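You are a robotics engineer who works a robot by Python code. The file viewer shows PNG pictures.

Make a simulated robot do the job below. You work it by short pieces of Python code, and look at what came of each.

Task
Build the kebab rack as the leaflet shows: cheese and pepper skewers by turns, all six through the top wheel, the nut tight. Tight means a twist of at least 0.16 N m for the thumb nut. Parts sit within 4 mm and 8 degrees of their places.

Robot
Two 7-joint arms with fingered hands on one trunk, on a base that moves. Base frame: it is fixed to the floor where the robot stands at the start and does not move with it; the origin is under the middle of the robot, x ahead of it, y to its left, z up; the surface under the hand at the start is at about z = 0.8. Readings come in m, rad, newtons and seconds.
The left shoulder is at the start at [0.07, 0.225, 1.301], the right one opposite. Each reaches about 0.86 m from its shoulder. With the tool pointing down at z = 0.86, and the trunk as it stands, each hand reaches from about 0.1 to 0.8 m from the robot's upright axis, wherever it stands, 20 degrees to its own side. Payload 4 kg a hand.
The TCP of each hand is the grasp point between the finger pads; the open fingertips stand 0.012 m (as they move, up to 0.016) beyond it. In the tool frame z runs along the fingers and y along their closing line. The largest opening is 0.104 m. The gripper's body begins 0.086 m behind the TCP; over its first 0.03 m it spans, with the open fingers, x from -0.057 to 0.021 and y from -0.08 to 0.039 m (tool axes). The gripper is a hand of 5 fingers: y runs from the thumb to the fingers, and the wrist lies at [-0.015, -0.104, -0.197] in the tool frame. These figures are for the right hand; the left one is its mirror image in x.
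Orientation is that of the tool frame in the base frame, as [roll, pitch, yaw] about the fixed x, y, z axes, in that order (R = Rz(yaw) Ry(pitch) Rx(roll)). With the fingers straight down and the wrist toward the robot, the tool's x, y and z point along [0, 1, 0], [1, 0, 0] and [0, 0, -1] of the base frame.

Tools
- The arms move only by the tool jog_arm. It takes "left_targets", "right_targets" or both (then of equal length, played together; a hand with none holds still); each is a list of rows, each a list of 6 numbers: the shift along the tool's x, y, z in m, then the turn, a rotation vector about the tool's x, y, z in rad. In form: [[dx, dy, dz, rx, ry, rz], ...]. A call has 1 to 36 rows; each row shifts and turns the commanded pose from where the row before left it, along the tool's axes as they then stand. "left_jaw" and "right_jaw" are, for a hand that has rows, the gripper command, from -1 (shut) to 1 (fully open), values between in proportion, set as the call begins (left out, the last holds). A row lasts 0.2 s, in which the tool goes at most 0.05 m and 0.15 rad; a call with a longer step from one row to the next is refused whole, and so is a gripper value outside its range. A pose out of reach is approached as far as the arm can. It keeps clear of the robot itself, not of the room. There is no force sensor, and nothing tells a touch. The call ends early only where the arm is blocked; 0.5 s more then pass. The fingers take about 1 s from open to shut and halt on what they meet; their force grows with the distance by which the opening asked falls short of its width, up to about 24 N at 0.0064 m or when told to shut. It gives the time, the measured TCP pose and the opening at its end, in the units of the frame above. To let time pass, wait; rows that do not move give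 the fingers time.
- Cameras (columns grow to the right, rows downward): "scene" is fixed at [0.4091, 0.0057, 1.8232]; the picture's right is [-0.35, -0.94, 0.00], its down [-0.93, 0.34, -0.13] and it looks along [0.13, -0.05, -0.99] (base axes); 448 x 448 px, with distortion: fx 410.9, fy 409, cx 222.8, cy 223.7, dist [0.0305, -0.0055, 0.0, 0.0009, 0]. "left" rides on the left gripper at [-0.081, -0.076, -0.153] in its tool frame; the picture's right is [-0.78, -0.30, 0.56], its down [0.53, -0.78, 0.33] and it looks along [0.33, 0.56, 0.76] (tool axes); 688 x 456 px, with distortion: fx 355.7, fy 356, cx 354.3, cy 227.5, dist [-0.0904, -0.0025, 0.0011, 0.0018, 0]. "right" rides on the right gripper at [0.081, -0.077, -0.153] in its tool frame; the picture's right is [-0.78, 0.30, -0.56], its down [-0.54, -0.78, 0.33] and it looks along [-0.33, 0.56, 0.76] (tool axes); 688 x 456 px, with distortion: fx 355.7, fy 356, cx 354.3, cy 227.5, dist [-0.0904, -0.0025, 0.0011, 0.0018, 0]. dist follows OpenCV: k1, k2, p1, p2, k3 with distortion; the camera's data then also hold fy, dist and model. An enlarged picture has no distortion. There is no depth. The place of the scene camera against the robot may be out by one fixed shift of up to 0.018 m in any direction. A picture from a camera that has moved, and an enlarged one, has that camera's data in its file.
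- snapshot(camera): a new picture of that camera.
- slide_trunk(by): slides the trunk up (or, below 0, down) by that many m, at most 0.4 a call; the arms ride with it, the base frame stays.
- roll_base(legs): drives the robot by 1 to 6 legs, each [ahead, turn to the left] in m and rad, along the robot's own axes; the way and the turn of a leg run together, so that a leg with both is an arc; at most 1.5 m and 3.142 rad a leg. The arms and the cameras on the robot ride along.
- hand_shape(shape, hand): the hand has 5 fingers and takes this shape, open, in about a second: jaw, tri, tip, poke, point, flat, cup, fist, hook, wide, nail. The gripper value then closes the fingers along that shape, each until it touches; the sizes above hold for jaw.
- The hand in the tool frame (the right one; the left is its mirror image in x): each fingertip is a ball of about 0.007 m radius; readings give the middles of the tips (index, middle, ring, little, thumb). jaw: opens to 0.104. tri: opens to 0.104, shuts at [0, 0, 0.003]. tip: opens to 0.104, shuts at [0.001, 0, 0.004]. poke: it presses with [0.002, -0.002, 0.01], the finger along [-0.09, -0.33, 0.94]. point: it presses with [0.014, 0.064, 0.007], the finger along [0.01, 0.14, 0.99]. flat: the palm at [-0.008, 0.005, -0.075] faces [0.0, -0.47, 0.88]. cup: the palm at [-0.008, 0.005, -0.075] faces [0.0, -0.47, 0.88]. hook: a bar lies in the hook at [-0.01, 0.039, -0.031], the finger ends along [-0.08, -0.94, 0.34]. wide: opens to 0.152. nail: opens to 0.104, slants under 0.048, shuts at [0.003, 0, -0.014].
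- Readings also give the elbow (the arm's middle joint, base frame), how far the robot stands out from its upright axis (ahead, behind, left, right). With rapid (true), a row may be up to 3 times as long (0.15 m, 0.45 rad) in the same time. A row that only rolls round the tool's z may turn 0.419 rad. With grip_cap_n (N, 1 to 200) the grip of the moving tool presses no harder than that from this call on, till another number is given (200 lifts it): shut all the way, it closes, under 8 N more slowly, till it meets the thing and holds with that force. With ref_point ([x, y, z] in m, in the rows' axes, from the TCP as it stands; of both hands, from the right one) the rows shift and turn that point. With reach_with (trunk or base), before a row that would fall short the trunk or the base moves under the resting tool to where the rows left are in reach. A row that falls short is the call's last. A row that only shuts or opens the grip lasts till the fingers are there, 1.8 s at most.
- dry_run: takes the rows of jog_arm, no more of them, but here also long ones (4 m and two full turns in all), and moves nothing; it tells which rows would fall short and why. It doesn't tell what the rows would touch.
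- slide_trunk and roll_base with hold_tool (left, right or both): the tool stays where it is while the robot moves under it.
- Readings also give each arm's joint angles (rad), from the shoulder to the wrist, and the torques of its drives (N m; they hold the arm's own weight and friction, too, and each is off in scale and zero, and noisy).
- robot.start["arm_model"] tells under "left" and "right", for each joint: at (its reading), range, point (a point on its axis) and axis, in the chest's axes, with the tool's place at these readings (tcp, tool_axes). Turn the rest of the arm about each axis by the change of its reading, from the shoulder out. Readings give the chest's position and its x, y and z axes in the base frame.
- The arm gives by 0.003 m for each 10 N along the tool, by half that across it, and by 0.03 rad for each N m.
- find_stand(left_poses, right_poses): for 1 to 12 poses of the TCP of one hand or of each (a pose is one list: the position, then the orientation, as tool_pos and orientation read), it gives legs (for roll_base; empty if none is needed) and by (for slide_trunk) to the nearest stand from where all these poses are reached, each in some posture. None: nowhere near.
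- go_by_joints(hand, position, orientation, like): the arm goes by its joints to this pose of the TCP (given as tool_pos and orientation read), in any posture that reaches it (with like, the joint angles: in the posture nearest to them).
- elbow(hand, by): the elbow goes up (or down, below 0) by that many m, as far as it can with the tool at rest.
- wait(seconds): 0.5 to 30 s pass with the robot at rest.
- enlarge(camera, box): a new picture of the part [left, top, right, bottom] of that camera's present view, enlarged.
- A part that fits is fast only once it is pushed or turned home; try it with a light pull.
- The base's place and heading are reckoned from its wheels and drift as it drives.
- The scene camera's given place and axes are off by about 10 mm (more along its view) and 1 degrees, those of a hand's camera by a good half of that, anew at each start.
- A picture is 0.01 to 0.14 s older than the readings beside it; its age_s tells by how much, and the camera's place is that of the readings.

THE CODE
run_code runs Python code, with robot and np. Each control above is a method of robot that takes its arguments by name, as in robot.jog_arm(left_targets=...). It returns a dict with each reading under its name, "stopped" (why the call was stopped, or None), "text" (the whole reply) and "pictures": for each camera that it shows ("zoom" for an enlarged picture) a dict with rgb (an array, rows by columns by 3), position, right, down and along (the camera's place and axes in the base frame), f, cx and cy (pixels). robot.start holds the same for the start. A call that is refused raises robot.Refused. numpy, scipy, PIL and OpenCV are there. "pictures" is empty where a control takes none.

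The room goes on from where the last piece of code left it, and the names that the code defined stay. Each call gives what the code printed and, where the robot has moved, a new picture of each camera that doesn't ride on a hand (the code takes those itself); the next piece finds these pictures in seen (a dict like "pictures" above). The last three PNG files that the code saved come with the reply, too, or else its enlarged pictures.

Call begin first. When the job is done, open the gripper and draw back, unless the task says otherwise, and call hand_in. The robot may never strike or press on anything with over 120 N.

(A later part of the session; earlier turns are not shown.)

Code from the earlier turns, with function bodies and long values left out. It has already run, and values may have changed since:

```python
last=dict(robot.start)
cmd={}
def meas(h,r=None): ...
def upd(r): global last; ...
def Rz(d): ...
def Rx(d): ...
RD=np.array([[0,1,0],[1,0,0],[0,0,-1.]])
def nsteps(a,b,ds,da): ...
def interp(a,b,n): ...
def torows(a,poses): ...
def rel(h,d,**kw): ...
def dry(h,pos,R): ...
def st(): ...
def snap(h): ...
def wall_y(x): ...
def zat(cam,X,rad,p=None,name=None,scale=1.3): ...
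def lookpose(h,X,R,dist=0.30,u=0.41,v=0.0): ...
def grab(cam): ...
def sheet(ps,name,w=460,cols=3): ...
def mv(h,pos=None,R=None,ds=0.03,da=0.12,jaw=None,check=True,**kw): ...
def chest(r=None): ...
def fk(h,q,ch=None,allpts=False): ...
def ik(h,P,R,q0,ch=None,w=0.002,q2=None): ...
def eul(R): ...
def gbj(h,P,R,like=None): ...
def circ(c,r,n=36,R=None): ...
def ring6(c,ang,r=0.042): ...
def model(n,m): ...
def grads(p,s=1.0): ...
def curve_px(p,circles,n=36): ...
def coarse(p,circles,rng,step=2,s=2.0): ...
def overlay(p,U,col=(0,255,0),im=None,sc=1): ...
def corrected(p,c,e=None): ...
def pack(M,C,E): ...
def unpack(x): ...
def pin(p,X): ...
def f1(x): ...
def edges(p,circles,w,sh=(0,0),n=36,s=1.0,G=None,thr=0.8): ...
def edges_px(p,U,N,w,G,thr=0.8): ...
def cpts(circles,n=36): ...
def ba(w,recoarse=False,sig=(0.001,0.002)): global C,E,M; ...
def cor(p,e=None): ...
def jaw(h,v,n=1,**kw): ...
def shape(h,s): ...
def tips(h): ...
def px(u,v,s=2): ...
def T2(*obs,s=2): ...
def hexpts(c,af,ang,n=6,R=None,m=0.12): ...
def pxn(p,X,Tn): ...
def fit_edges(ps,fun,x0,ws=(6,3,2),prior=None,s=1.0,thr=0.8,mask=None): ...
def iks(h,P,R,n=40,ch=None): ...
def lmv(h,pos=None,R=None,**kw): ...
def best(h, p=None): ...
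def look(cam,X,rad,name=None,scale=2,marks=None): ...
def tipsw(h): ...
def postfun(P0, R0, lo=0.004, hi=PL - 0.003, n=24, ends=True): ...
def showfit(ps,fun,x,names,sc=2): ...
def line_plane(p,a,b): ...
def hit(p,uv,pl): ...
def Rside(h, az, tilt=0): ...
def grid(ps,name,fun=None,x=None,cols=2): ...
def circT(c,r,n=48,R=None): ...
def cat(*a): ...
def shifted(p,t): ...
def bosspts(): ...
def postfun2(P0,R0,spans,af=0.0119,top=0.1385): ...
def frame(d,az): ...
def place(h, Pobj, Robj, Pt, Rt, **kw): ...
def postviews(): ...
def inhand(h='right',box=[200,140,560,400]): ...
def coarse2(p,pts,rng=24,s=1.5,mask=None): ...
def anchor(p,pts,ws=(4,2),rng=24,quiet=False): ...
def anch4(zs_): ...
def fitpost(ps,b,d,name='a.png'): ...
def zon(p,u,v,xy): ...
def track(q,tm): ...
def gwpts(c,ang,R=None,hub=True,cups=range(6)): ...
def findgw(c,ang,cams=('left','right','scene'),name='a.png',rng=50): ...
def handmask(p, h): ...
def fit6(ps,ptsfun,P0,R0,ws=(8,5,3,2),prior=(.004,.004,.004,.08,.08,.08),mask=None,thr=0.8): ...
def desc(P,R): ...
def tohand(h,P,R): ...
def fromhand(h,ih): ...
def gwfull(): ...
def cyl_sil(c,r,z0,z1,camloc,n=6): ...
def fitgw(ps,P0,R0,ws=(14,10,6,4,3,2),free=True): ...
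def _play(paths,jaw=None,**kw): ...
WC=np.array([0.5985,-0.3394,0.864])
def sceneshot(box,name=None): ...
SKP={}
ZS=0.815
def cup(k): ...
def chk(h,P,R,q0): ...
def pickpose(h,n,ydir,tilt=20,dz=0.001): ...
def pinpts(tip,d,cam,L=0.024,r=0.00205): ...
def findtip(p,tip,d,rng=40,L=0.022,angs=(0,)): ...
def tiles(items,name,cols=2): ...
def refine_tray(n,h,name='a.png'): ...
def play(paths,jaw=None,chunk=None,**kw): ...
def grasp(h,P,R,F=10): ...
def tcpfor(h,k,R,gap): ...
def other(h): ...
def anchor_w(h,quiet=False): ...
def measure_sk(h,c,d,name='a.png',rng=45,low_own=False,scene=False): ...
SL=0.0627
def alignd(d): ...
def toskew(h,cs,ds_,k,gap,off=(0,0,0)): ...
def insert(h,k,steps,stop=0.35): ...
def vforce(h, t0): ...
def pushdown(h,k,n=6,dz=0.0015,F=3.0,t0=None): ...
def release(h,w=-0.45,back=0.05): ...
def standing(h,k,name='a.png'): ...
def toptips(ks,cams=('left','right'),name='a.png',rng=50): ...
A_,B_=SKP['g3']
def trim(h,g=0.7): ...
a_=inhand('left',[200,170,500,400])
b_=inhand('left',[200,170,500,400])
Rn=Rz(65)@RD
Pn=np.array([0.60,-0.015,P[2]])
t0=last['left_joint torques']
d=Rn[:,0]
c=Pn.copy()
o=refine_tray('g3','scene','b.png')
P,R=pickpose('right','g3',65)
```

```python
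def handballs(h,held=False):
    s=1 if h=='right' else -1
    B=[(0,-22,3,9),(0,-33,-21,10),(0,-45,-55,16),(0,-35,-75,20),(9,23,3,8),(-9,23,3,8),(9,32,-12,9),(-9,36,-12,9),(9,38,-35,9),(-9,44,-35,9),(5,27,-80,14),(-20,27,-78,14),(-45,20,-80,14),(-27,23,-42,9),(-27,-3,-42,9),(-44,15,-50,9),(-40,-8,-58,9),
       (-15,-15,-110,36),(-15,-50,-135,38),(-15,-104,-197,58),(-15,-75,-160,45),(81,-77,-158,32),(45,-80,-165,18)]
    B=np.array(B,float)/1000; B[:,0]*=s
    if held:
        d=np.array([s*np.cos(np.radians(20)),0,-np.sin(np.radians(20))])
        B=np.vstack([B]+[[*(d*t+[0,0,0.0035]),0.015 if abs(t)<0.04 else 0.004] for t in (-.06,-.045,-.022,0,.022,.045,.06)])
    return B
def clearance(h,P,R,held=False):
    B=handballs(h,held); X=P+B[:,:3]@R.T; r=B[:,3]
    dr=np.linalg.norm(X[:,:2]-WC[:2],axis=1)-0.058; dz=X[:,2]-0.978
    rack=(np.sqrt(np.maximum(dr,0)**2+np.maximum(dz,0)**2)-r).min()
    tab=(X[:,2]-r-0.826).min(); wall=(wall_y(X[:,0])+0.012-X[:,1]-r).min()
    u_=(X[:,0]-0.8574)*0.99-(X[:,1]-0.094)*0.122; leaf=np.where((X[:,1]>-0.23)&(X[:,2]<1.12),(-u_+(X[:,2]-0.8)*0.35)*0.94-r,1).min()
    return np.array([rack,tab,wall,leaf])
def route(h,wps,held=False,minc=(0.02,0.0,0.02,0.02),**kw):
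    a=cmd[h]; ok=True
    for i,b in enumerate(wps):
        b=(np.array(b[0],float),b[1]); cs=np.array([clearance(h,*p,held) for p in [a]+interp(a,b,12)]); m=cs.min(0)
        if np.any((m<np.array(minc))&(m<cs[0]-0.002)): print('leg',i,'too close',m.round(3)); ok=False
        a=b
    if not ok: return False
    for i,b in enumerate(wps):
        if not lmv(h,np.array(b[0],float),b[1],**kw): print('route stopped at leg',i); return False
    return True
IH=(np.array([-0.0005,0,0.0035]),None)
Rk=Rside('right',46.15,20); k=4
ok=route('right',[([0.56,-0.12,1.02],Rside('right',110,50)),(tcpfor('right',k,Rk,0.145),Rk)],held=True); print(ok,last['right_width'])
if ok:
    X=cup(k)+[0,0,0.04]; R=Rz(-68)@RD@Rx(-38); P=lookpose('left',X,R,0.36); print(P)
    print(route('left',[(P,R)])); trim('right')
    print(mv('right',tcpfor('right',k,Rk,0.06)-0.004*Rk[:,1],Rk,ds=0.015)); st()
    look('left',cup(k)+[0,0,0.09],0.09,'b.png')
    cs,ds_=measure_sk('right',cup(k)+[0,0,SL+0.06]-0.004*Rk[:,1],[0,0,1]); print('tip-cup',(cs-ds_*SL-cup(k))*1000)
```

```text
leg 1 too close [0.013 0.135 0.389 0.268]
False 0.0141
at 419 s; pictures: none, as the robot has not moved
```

```python
ok=route('right',[([0.55,-0.12,1.04],Rside('right',110,50)),(tcpfor('right',k,Rk,0.157),Rk)],held=True); print(ok,last['right_width'])
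if ok:
    X=cup(k)+[0,0,0.04]; R=Rz(-68)@RD@Rx(-38); P=lookpose('left',X,R,0.36); print(P)
    print(route('left',[(P,R)])); trim('right')
    print(mv('right',tcpfor('right',k,Rk,0.06)-0.004*Rk[:,1],Rk,ds=0.015)); st()
    look('left',cup(k)+[0,0,0.09],0.09,'b.png')
    cs,ds_=measure_sk('right',cup(k)+[0,0,SL+0.06]-0.004*Rk[:,1],[0,0,1]); print('tip-cup',(cs-ds_*SL-cup(k))*1000)
```

```text
True 0.0137
[ 0.579  -0.1905  1.0009]
True
True
left [ 0.577  -0.1909  0.9984] err [-1.9837 -0.4481 -2.5389] [ 0.4691  0.3125 -0.1136] w 0.0328 
   q [0.101, 0.213, -0.187, 1.95, 1.148, -1.023, -0.831] elb [0.2504, 0.1181, 0.9817]
right [ 0.5647 -0.366   0.9882] err [ 0.3411  3.166  -0.1669] [-0.0231 -0.1293 -0.0989] w 0.0142 
   q [-0.194, 0.476, -0.29, 2.103, -0.028, -0.489, 1.784] elb [0.0642, -0.5228, 1.0041]
t 431.1 chest [0.0848, -0.1529, 1.3002] [0.0882, -0.1522, -0.152] [0.537, 0.27, 0.352, 0.444]
anchor right [2.12 0.49 1.63] 2.21 (160, 0.38713765069904327, 0.9)
anchor left [ 1.25 -0.04  0.98] 3.13 (218, 0.4099596698423008, 0.8256880733944955)
right 1 2.81 | left 1 3.86 | left -1 3.6 | res 0.57
fit (130, 0.2974581580113323, 0.6846153846153846) lean deg [0.65 0.62]
tip-cup [-2.4161  6.2245 63.5023]
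at 431 s; pictures: scene, b.png, a.png
```

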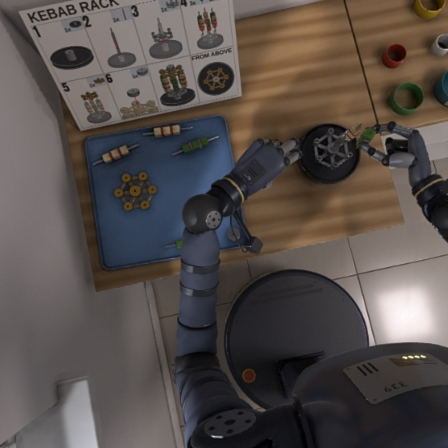

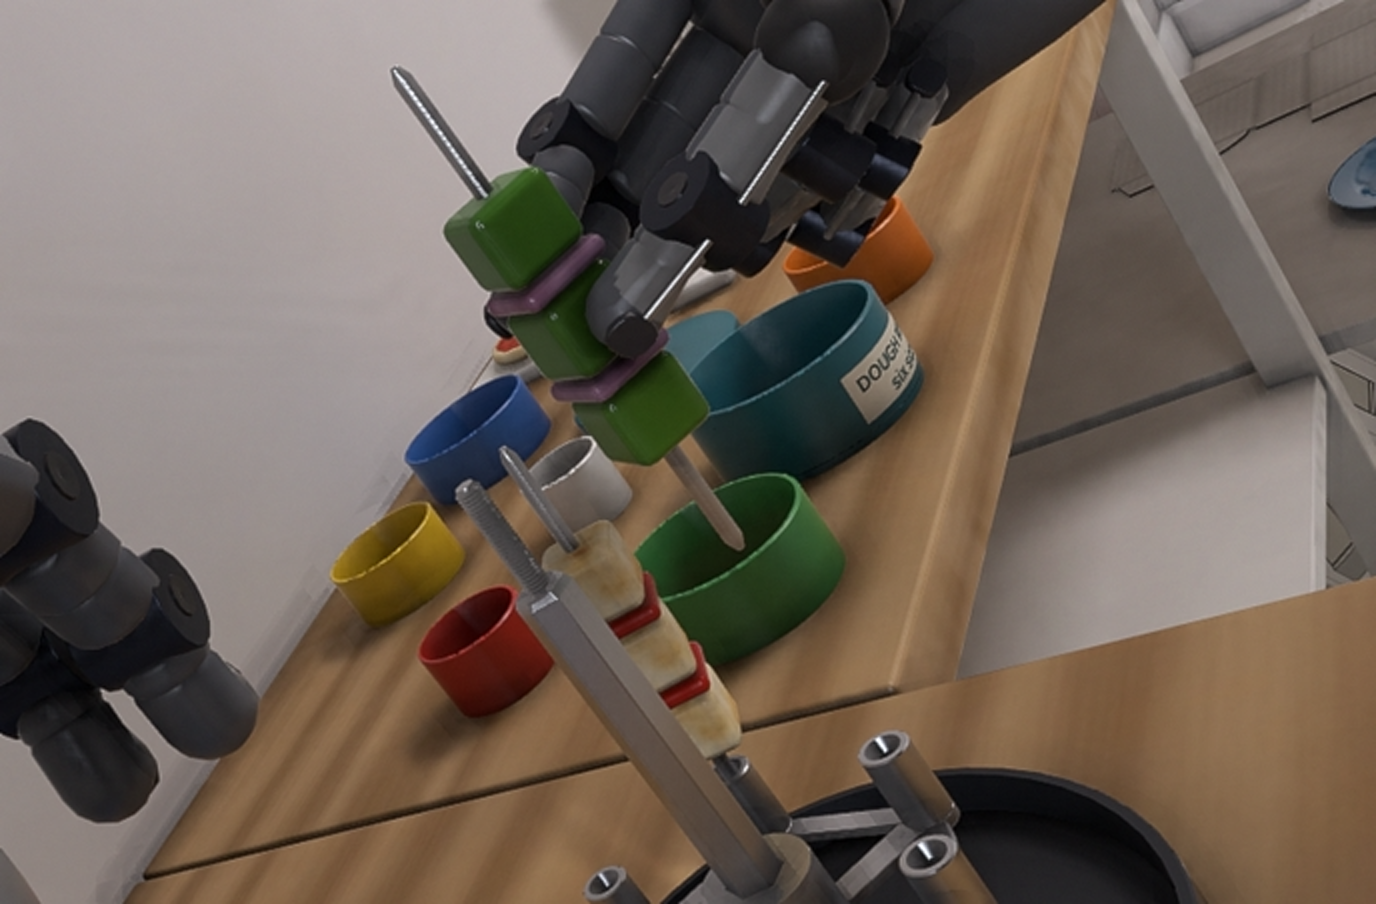

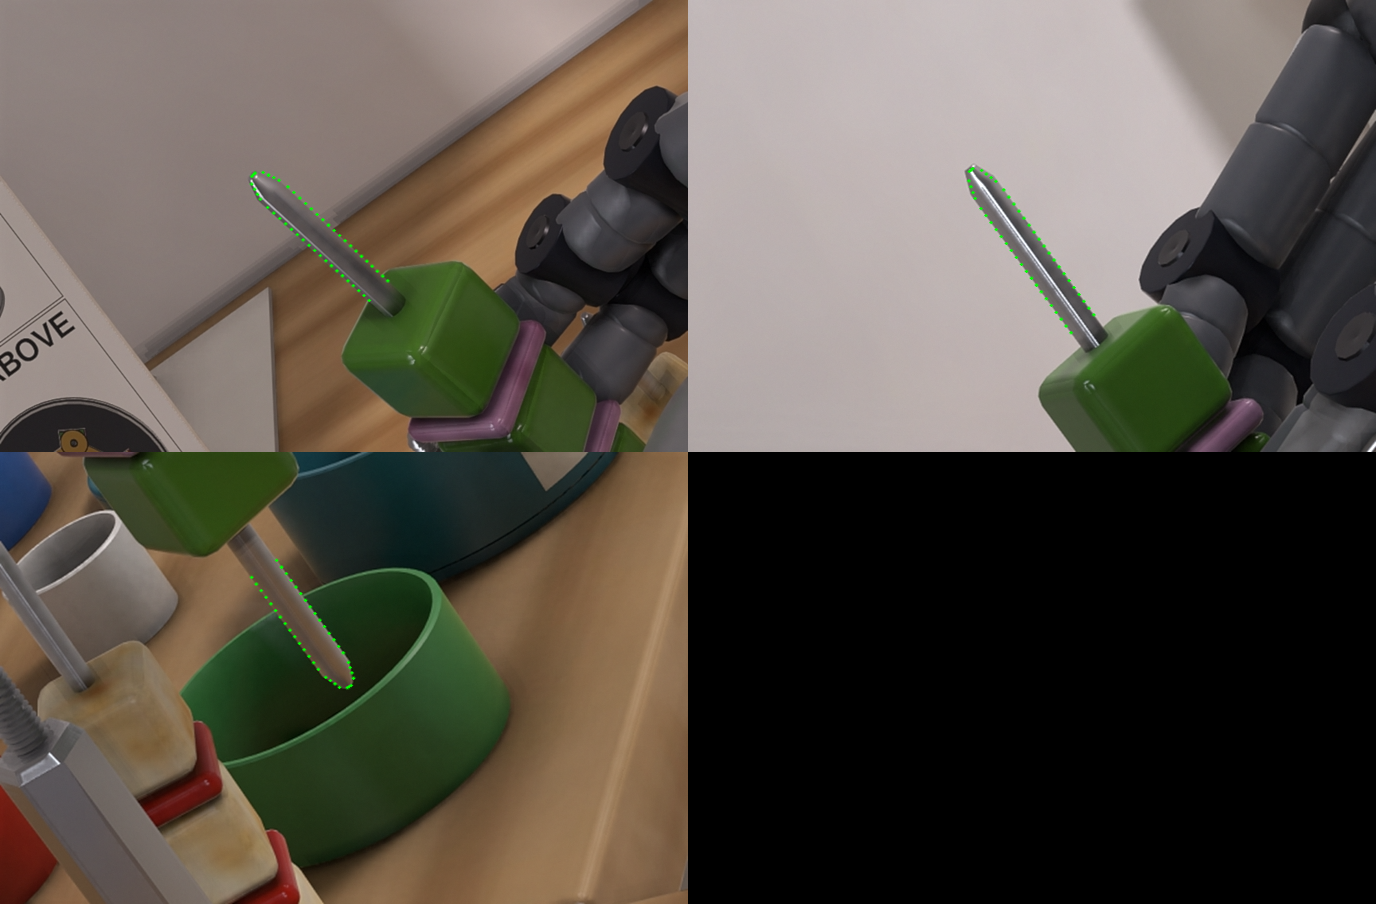

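```python
print(toskew('right',cs,ds_,k,0.045)); rel('right',[0,0,-0.041],ds=0.008)
cs,ds_=measure_sk('right',cup(k)+[0,0,SL+0.004],[0,0,1],rng=25); print('tip-cup',(cs-ds_*SL-cup(k))*1000)
```

```text
True
anchor right [0.89 1.56 1.39] 1.67 (141, 0.5124747524691712, 0.7659574468085106)
anchor left [ 1.34 -0.05  1.06] 3.14 (225, 0.48164937673026464, 0.8)
right 1 3.63 | left 1 3.35 | left -1 2.97 | res 0.03
fit (131, 0.4418058518939101, 0.8625954198473282) lean deg [-1.09  0.64]
tip-cup [ 0.4108 -1.3101  4.4888]
at 435 s; pictures: scene, a.png
```

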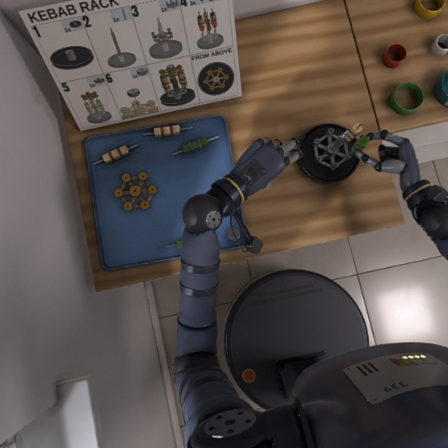

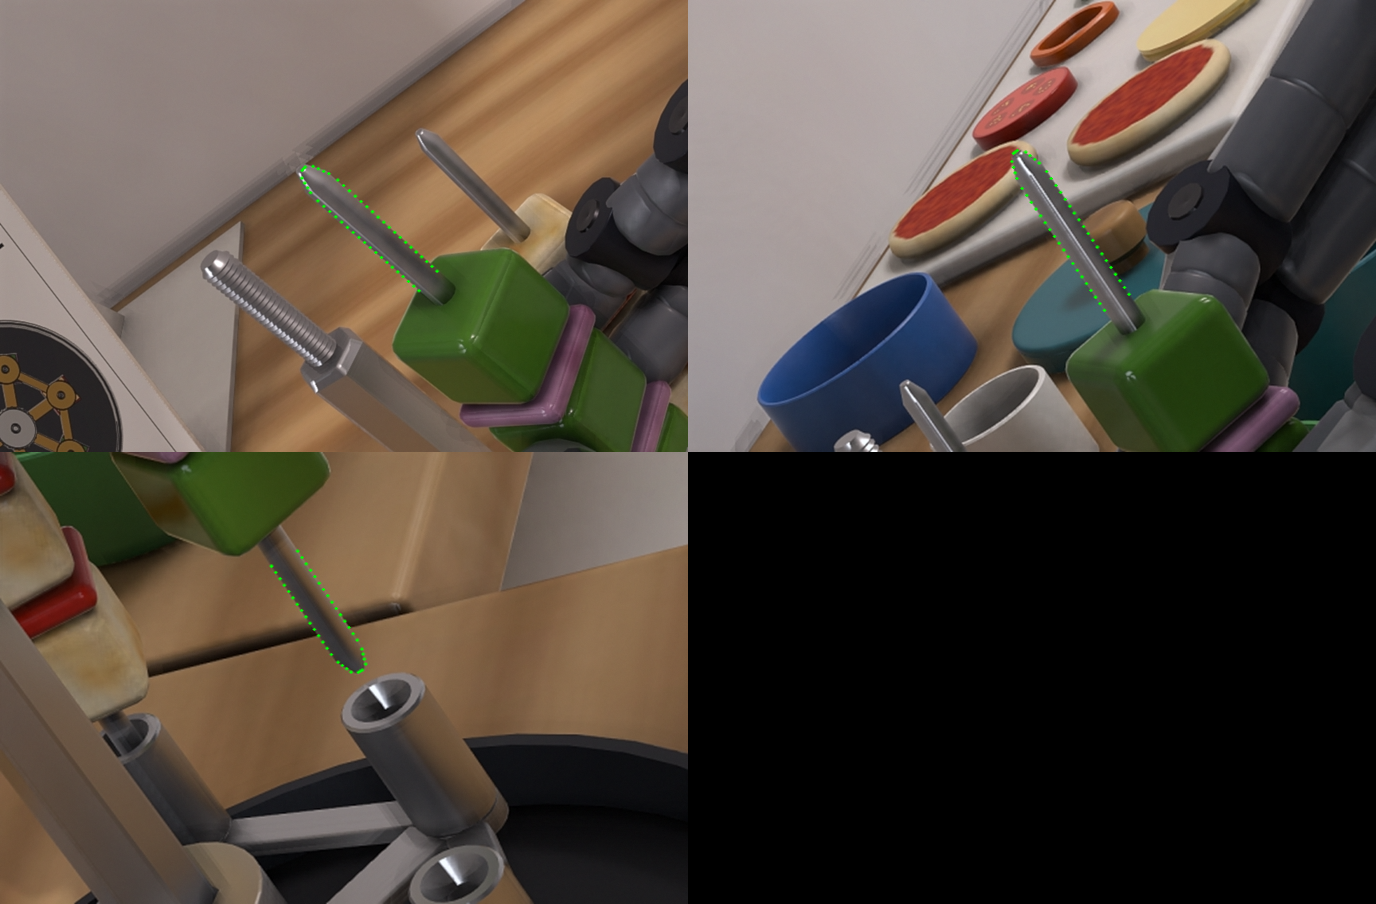

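```python
def insert2(h,k,cs,ds_):
    toskew(h,cs,ds_,k,0.002); rel(h,[0,0,-0.002]); t0=last[h+'_joint torques']; dep=0
    for dz in (0.007,0.007,0.005,0.002,0.0015,0.0015,0.0015):
        rel(h,[0,0,-dz],ds=0.002); dep+=dz; f=vforce(h,t0); print(round(dep*1000,1),f.round(1),last[h+'_width'])
        if f[2]>3.2: break
    o=other(h); grid([look(o,cup(k)+[0,0,0.10],0.04),look(o,cup(k)+[0,0,0.015],0.04)],'a.png'); return dep
dep=insert2('right',k,cs,ds_)
```

```text
7.0 [-3.4 -1.4  0.6] 0.0127
14.0 [-3.7 -2.3  1.2] 0.0126
19.0 [-1.1 -1.3 -0. ] 0.0127
21.0 [-2.8 -1.9  1.8] 0.0127
22.5 [-1.1 -2.5  2.7] 0.0128
24.0 [-0.4 -1.8  3.8] 0.0126
at 441 s; pictures: scene, a.png
```

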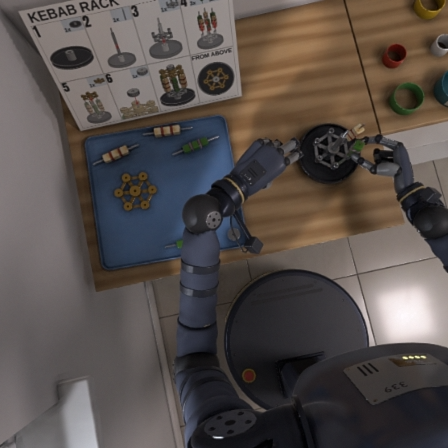

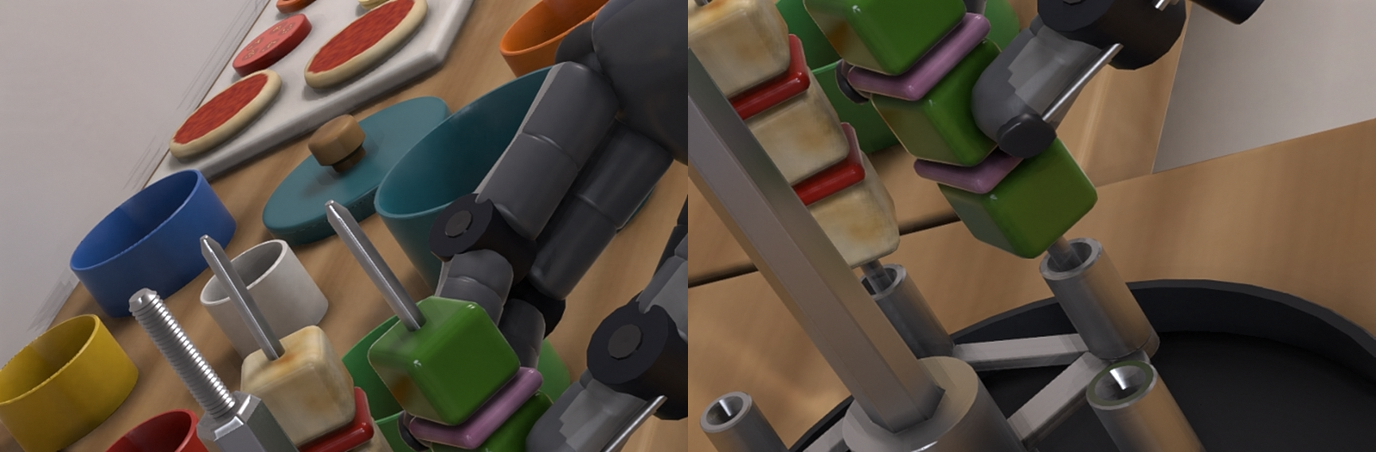

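```python
print(release('right',w=-0.48,back=0.055))
toptips([4,5],name='b.png')
print(route('right',[([0.52,-0.45,0.95],Rside('right',55,30))]))
X=cup(0)+[0,0,0.04]; R=Rz(80)@RD@Rx(-38); P=lookpose('right',X,R,0.31); print(P)
print(route('right',[(P,R)]))
o=refine_tray('g1','scene','c.png'); SKP['g1']=tuple(o)
P,R=pickpose('left','g1',0); print(P,R)
print(route('left',[([0.66,-0.08,0.98],Rz(-20)@RD@Rx(-10)),(P+[0,0,0.04],R)])); trim('left'); st()
```

```text
0.0257
True
4 [  4.1   3.6 104.3] [0.14 0.14]
5 [ -2.6   3.9 104.6] [0.01 0.01]
True
[ 0.6942 -0.4795  0.9773]
NOT MOVED right right hand would fall short: row 13, 14 (row 13: joint 4 at its end (1 is at the shoulder); short by 0.006 m and 0.052 rad; the last pose is in reach with the trunk moved by -0.1 m; with reach_with the robot looks for a place from which the rows are in reach)
route stopped at leg 0
False
[-0.0848  0.0053  0.    ] 4.0
[ 0.0835 -1.4466  0.    ] 3.96
len 0.1252528153088807
[ 0.7323 -0.0371  0.8191] [[-0.0389  0.9991 -0.0141]
 [ 0.9389  0.0414  0.3417]
 [ 0.342   0.     -0.9397]]
True
left [ 0.7317 -0.0392  0.8588] err [-0.0706 -0.8008  0.1199] [0.3275 0.3144 0.0437] w 0.0328 
   q [0.553, 0.201, -0.604, 1.312, -0.199, -1.379, 0.609] elb [0.3782, 0.0864, 1.0311]
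right [ 0.5194 -0.4473  0.9497] err [-0.6  2.7 -0.3] [ 0.0731 -0.176   0.112 ] w 0.0257 
   q [-0.271, 0.955, -0.304, 2.039, 0.143, -0.271, 1.895] elb [0.0487, -0.6421, 1.103]
t 451.7 chest [0.0866, -0.1533, 1.3015] [0.0882, -0.1522, -0.152] [0.682, 0.27, 0.355, 0.573]
at 452 s; pictures: scene, b.png, c.png
```

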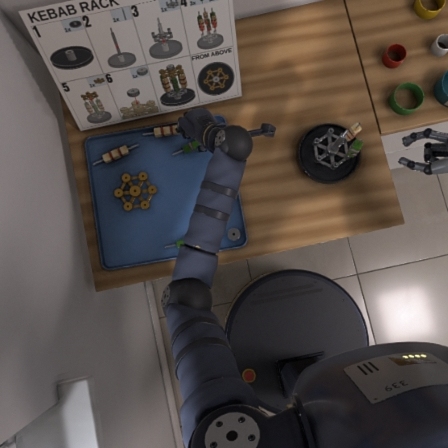

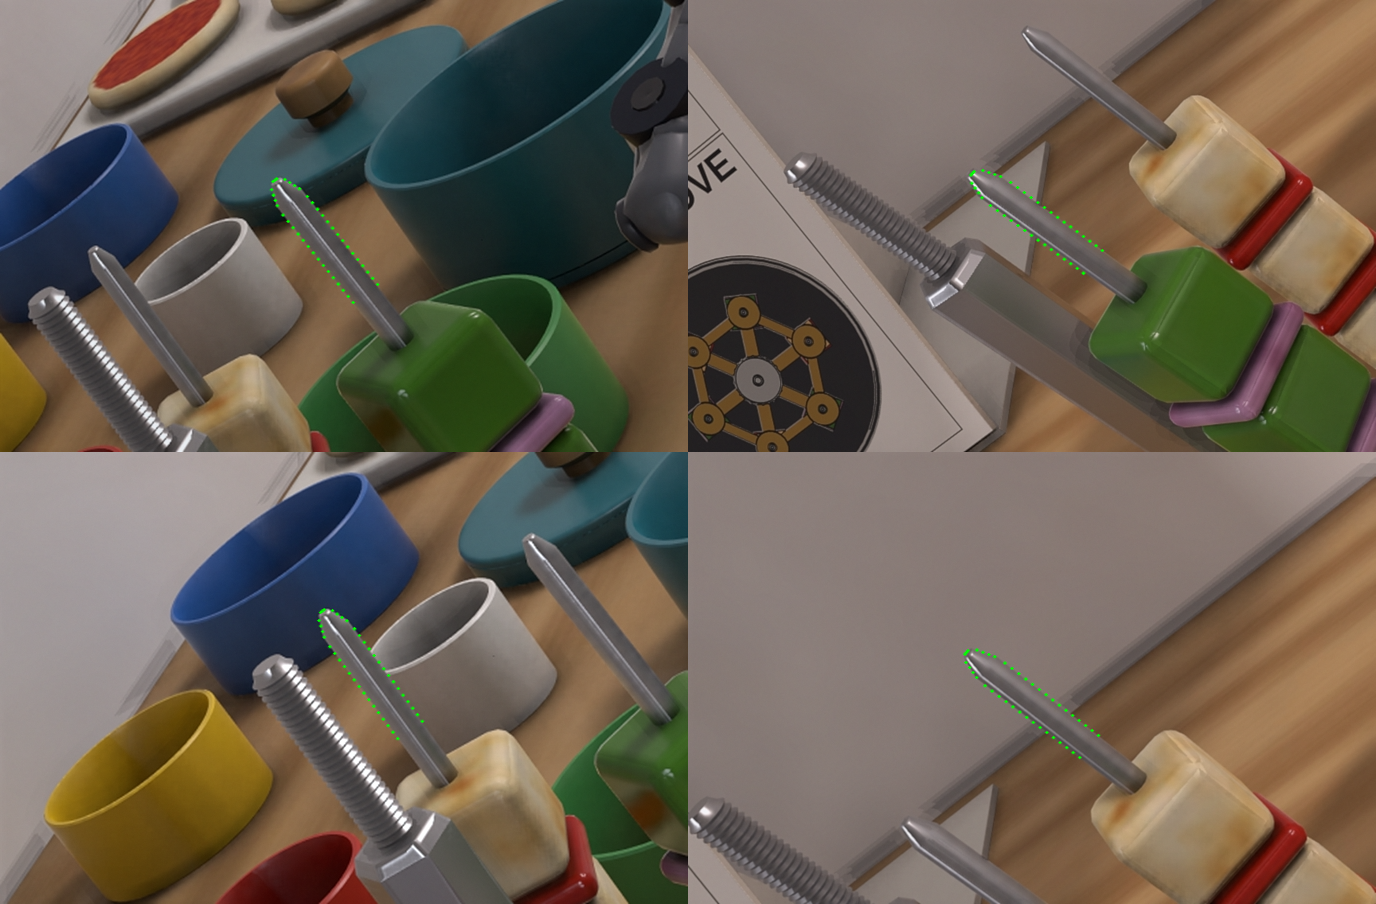

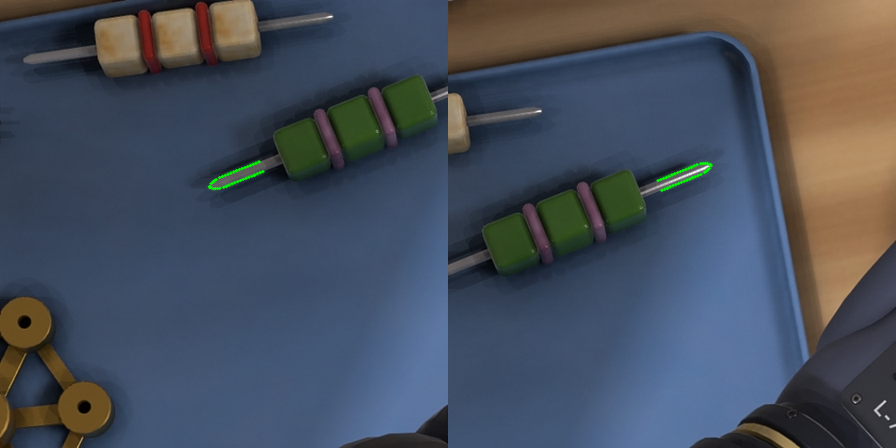

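```python
grasp('left',P,R)
def trunk(by):
    a={h:meas(h)[0] for h in cmd}; r=upd(robot.slide_trunk(by=by))
    for h in cmd: cmd[h]=(cmd[h][0]+[0,0,by],cmd[h][1]); trim(h)
    return r
print(route('left',[([0.68,-0.10,1.08],Rside('left',-95,60))],held=True), route('right',[([0.56,-0.50,1.06],Rside('right',70,35))]))
trunk(-0.07); st()
k=0; Rk=Rside('left',-103.85,20); IH=(np.array([0.0005,0,0.0035]),None)
X=cup(0)+[0,0,0.04]; R=Rz(78)@RD@Rx(-38); P=lookpose('right',X,R,0.31); print(P)
print(route('right',[(P,R)]))
ok=route('left',[([0.66,-0.20,1.09],Rside('left',-100,30)),(tcpfor('left',k,Rk,0.157),Rk)],held=True); print(ok); st()
```

```text
True [-0.0003 -0.0006  0.0003] [12.57, -0.14, 2.22, 6.35, -0.27, 0.16, 0.1]
0.0132 [ -7.9  13.    4.8   8.9  14.3   4.6   0.3 -16.4   2.6]
0.0145 [ -9.6  13.3   4.3   8.9  14.3   4.6   0.3 -16.4   2.6]
0.0144 [ -9.6  13.3   4.3   8.9  14.3   4.6   0.3 -16.4   2.6]
True True
left [ 0.6801 -0.1005  1.0111] err [0.1537 0.2101 0.6887] [0.2905 0.3039 0.0107] w 0.0133 
   q [0.527, 0.211, -0.11, 1.902, 0.545, -1.604, 0.574] elb [0.3744, 0.0994, 0.959]
right [ 0.5587 -0.5006  0.9908] err [-0.2737 -0.7317  0.25  ] [ 0.0602 -0.182   0.0289] w 0.0257 
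   q [0.881, 1.44, -1.276, 1.946, 1.874, -0.168, 0.599] elb [0.1253, -0.7147, 1.1961]
t 465.1 chest [0.0853, -0.1516, 1.231] [0.0882, -0.1522, -0.152] [0.632, 0.27, 0.351, 0.617]
[ 0.6897 -0.4814  0.9773]
True
True
left [ 0.6401 -0.3469  1.0836] err [ 0.0747 -0.4733 -1.7669] [0.3483 0.2943 0.0272] w 0.0126 
   q [0.717, 0.213, -0.677, 1.702, 0.88, -0.827, 1.169] elb [0.4172, 0.0801, 0.9953]
right [ 0.6899 -0.4801  0.9765] err [ 0.2306  1.2717 -0.7713] [-0.0117  0.1196  0.0486] w 0.0257 
   q [1.182, 0.454, -0.775, 0.319, 2.171, -1.688, -1.759] elb [0.3869, -0.5559, 1.1306]
t 472.8 chest [0.0857, -0.1513, 1.2292] [0.0882, -0.1522, -0.152] [0.707, 0.27, 0.354, 0.488]
at 473 s; pictures: scene, a.png
```

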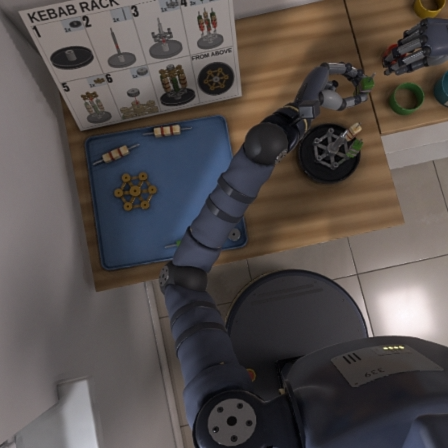

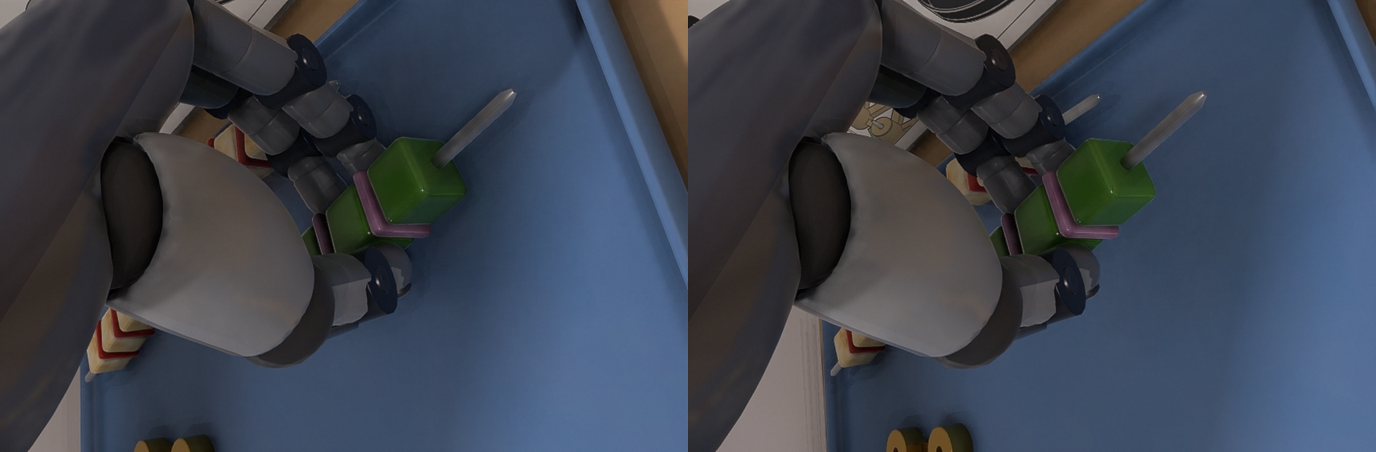

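```python
trim('left')
print(lmv('left',tcpfor('left',k,Rk,0.04)+0.002*Rk[:,1],Rk,ds=0.015)); st()
look('right',cup(k)+[0,0,0.07],0.09,'b.png')
cs,ds_=measure_sk('left',cup(k)+[0,0,SL+0.04]+0.002*Rk[:,1],[0,0,1]); print('tip-cup',(cs-ds_*SL-cup(k))*1000)
```

```text
True
left [ 0.6437 -0.3462  0.9675] err [ 1.7329  0.7055 -0.8669] [ 0.2883  0.2874 -0.091 ] w 0.0122 
   q [0.579, 0.23, -0.75, 1.525, 1.009, -0.574, 0.897] elb [0.3845, 0.0937, 0.9637]
right [ 0.6901 -0.4803  0.9763] err [ 0.4306  1.0717 -0.9713] [-0.0117  0.1196  0.0486] w 0.0257 
   q [1.182, 0.454, -0.775, 0.319, 2.171, -1.688, -1.759] elb [0.3869, -0.5559, 1.1306]
t 475.1 chest [0.086, -0.1517, 1.2292] [0.0882, -0.1522, -0.152] [0.707, 0.27, 0.363, 0.488]
anchor left [-1.07 -1.57  0.85] 1.59 (129, 0.4386642188632466, 0.7906976744186046)
anchor right [0.87 0.82 1.34] 2.19 (173, 0.5506874566536799, 0.7514450867052023)
left 1 3.03 | right 1 3.83 | right -1 3.73 | res 0.13
fit (130, 0.5042036803687532, 0.6461538461538462) lean deg [-0.4   1.24]
tip-cup [ 0.8164 -5.5555 40.835 ]
at 475 s; pictures: scene, b.png, a.png
```

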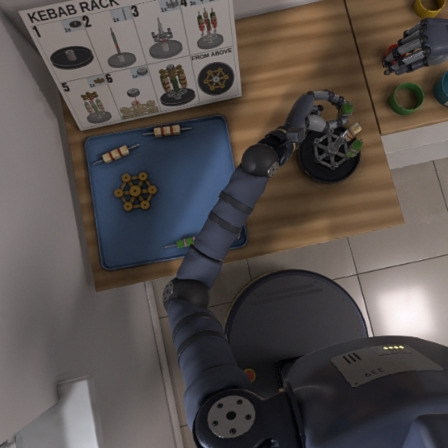

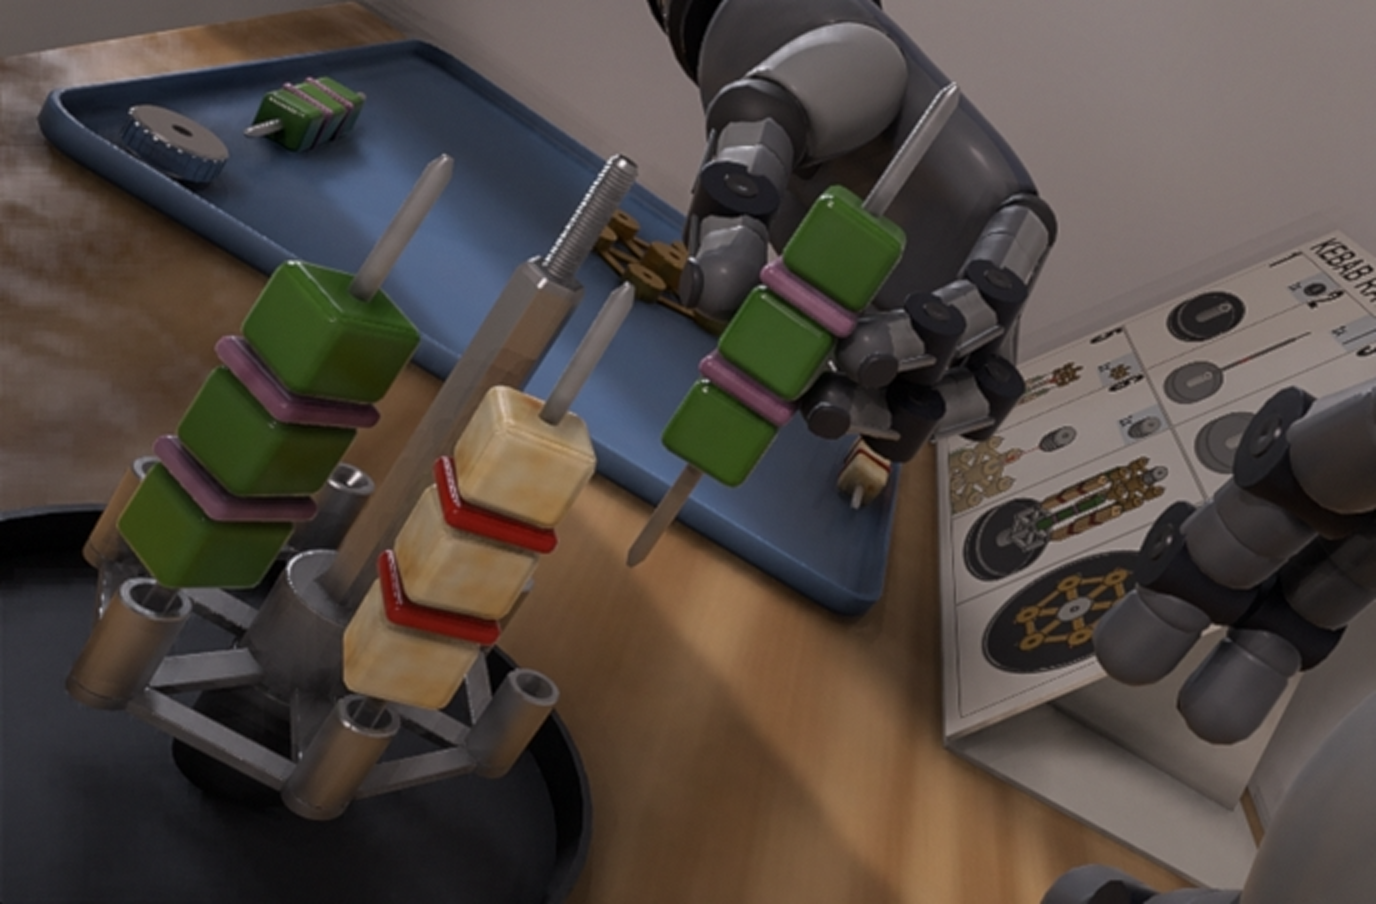

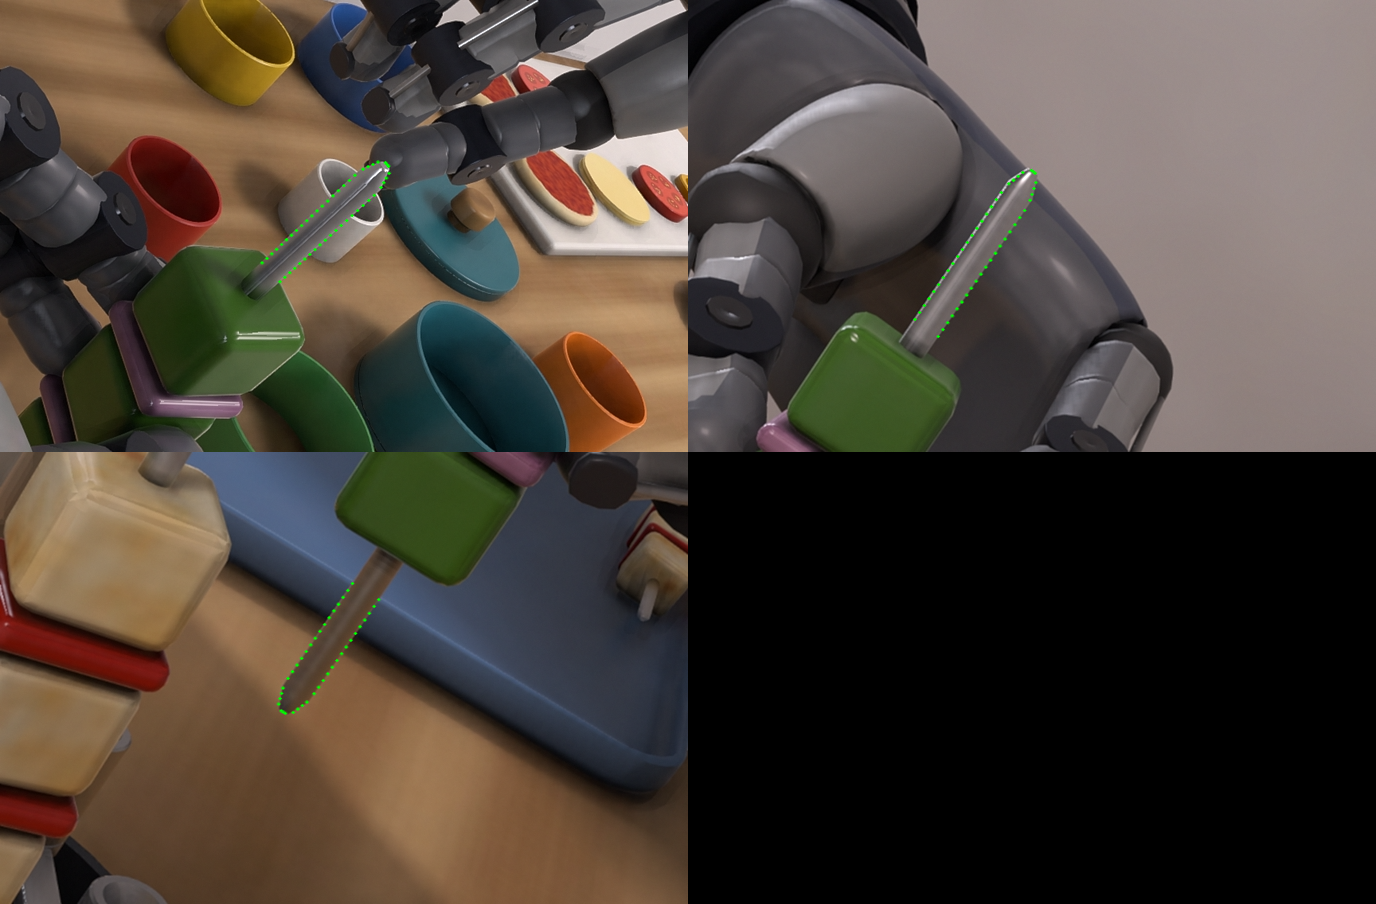

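```python
print(toskew('left',cs,ds_,k,0.03)); rel('left',[0,0,-0.026],ds=0.008)
cs,ds_=measure_sk('left',cup(k)+[0,0,SL+0.004],[0,0,1],rng=25); print('tip-cup',(cs-ds_*SL-cup(k))*1000)
look('scene',cup(k)+[0,0,0.01],0.085,'b.png')
```

```text
True
anchor left [ 1.03 -1.88  1.29] 1.49 (122, 0.5472347422408919, 0.8032786885245902)
anchor right [0.88 0.79 1.29] 1.91 (160, 0.6269493742887458, 0.725)
left 1 3.76 | right 1 4.0 | right -1 2.27 | res 0.15
fit (135, 0.4372579117075823, 0.6370370370370371) lean deg [ 0.45 -0.21]
tip-cup [-1.7246 -0.367   3.1009]
at 477 s; pictures: scene, a.png, b.png
```

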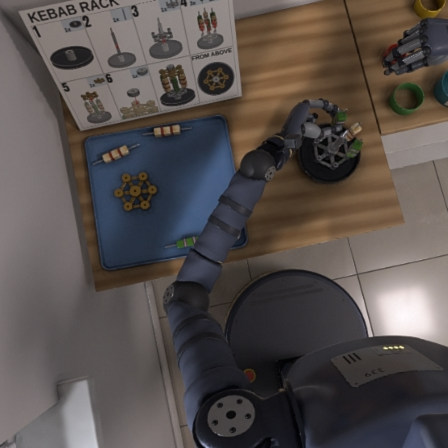

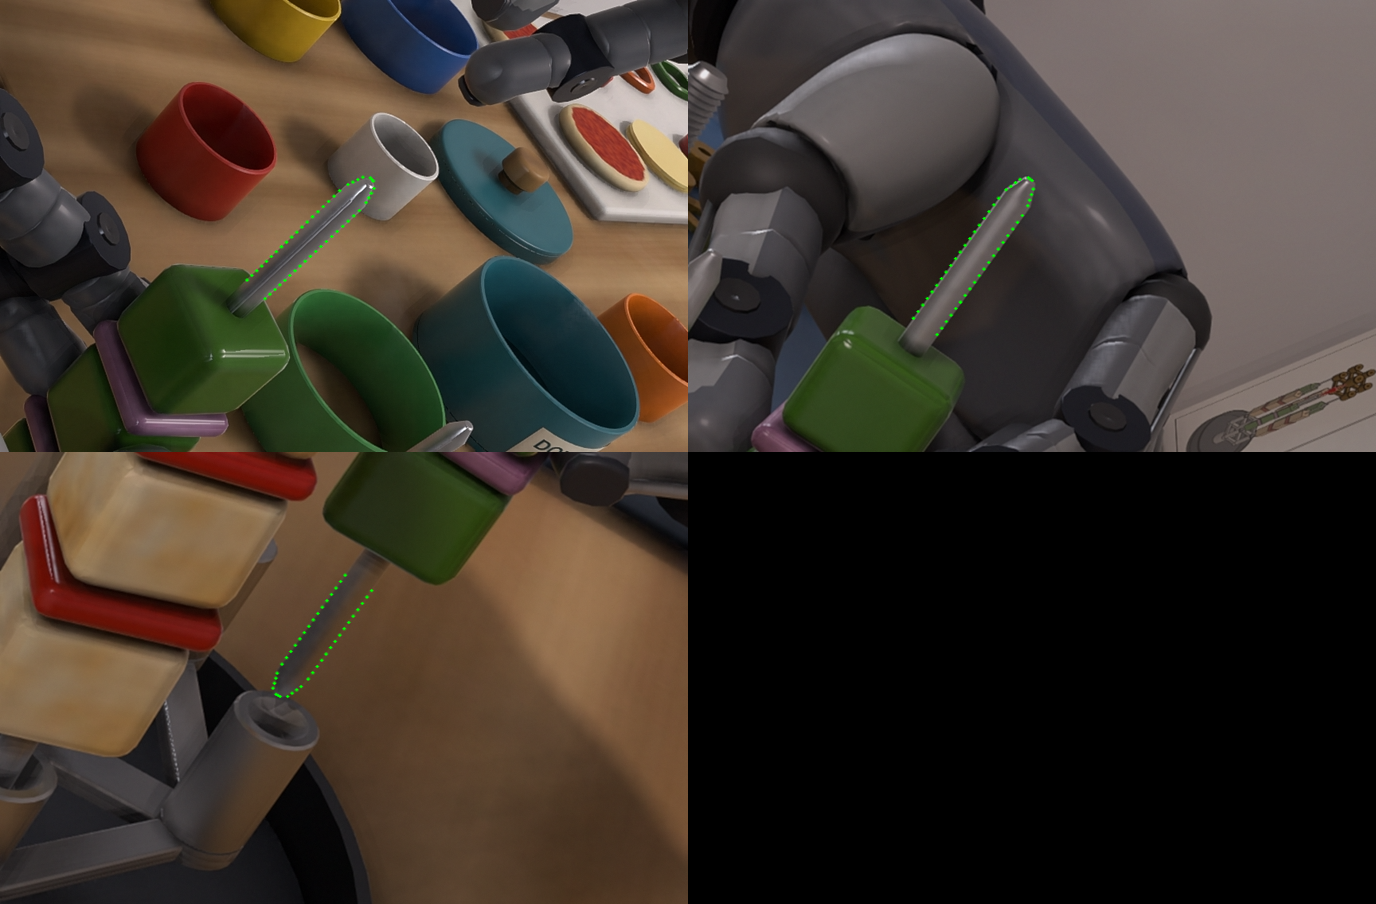

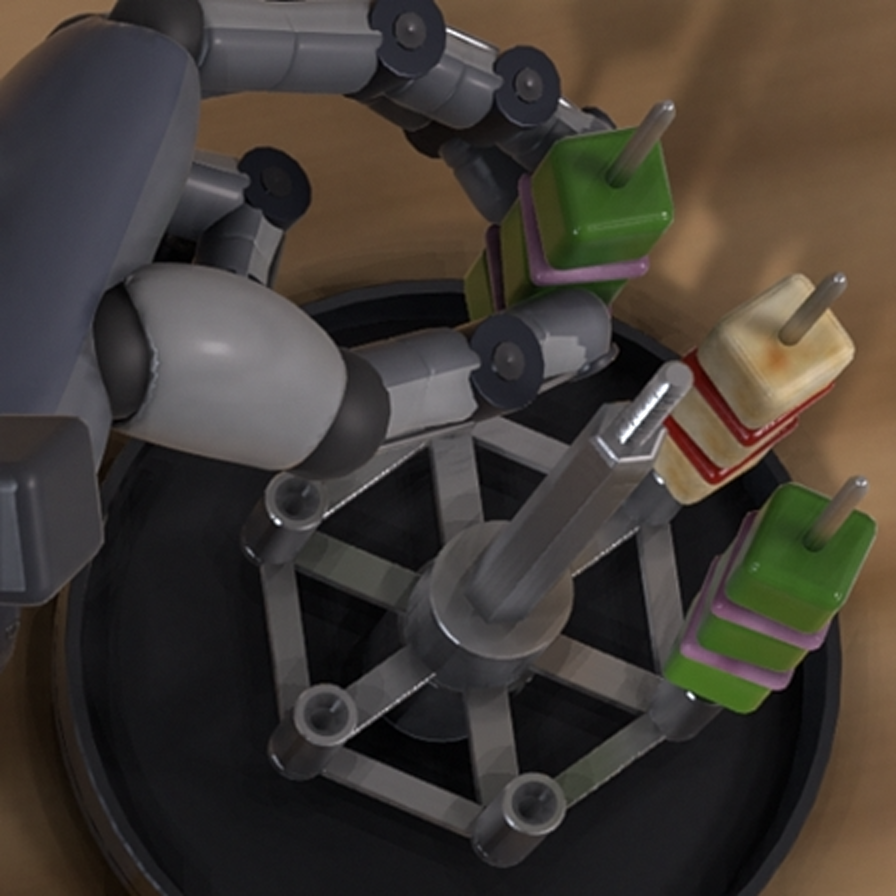

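```python
dep=insert2('left',k,cs,ds_); st()
```

```text
7.0 [-1.   0.7  0.8] 0.0122
14.0 [ 0.1 -0.4 -0. ] 0.0122
19.0 [ 0.2 -0.3  0.4] 0.0122
21.0 [-1.5  2.3  1.3] 0.0122
22.5 [ 0.5 -0.9  1. ] 0.0122
24.0 [0.5 0.6 3. ] 0.0123
25.5 [0.7 0.7 5. ] 0.0133
left [ 0.6439 -0.3427  0.9033] err [ 1.0819 -0.5755  0.2197] [0.3028 0.2845 0.0582] w 0.0133 
   q [0.546, 0.23, -0.805, 1.384, 1.18, -0.452, 0.67] elb [0.3765, 0.0927, 0.9605]
right [ 0.6897 -0.4803  0.9765] err [ 0.0306  1.0717 -0.7713] [-0.0117  0.1196  0.0486] w 0.0257 
   q [1.182, 0.454, -0.775, 0.319, 2.171, -1.688, -1.759] elb [0.384, -0.5585, 1.129]
t 484.0 chest [0.086, -0.1529, 1.2296] [0.0882, -0.1522, -0.152] [0.706, 0.27, 0.365, 0.488]
at 484 s; pictures: scene, a.png
```

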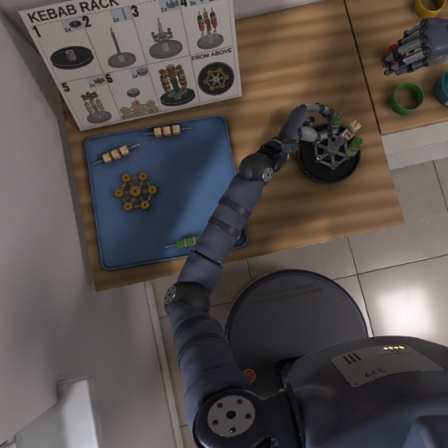

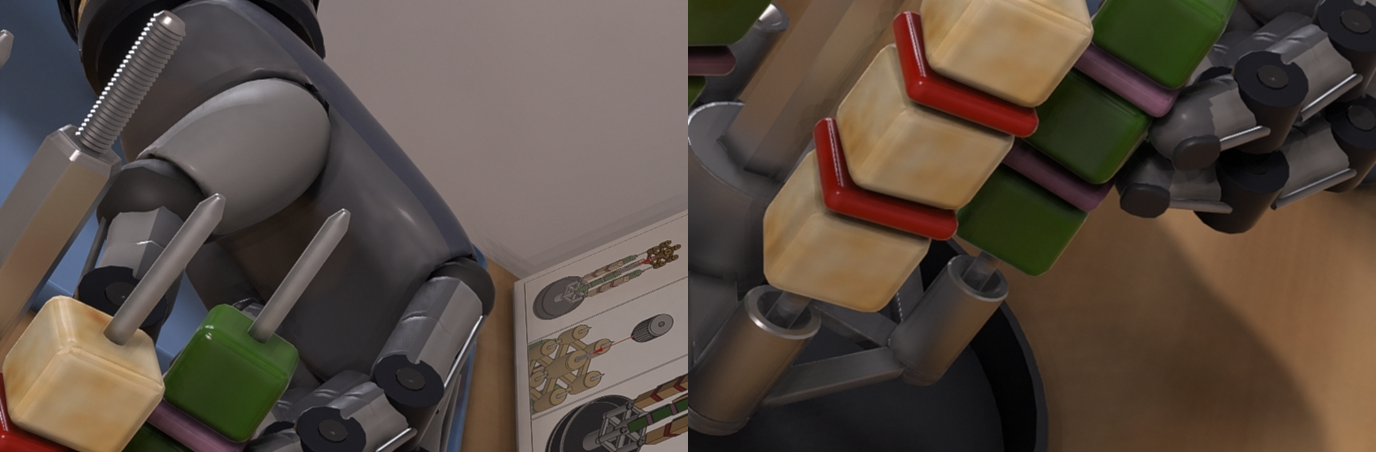

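```python
print(release('left',w=-0.48,back=0.07))
ok=route('left',[([0.68,-0.20,0.95],Rside('left',-100,30)),([0.73,-0.06,0.93],Rz(-12)@RD@Rx(-10))]); print(ok)
jaw('left',-0.42,grip_cap_n=200)
A_,B_=SKP['c2']; c=(A_+B_)/2; R=Rz(-11.9)@RD@Rx(-10); print(clearance('left',np.array([c[0],c[1],0.8222]),R))
print(route('left',[([c[0],c[1],0.86],R)],minc=(0.02,-0.02,0.02,0.01))); trim('left'); st()
look('left',[c[0],c[1],0.825],0.075,'b.png',marks=np.linspace(A_,B_,13))
```

```text
0.0247
True
ELBOW GUARD [0.38, 0.2011, 1.0014]
elbow lowered [0.38, 0.2011, 1.0014] -> [0.3517, 0.1588, 0.9628]
ELBOW GUARD [0.3801, 0.1904, 0.9946]
elbow lowered [0.3801, 0.1904, 0.9946] -> [0.3581, 0.1299, 0.9539]
True
[ 0.2194 -0.0196  0.1686  0.0244]
True
left [0.791  0.0186 0.8607] err [-0.4824  0.1889 -0.2212] [ 0.1263  0.3212 -0.0057] w 0.0271 
   q [0.553, 0.492, -0.412, 1.424, 0.429, -0.988, 0.274] elb [0.3767, 0.1828, 0.9911]
right [ 0.6898 -0.4805  0.9764] err [ 0.1306  0.8717 -0.8713] [ 0.0003  0.1757 -0.0087] w 0.0257 
   q [1.182, 0.452, -0.775, 0.316, 2.171, -1.688, -1.761] elb [0.3865, -0.5575, 1.1281]
t 498.8 chest [0.0865, -0.1543, 1.2311] [0.0882, -0.1522, -0.152] [0.728, 0.27, 0.448, 0.488]
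at 499 s; pictures: scene, b.png
```

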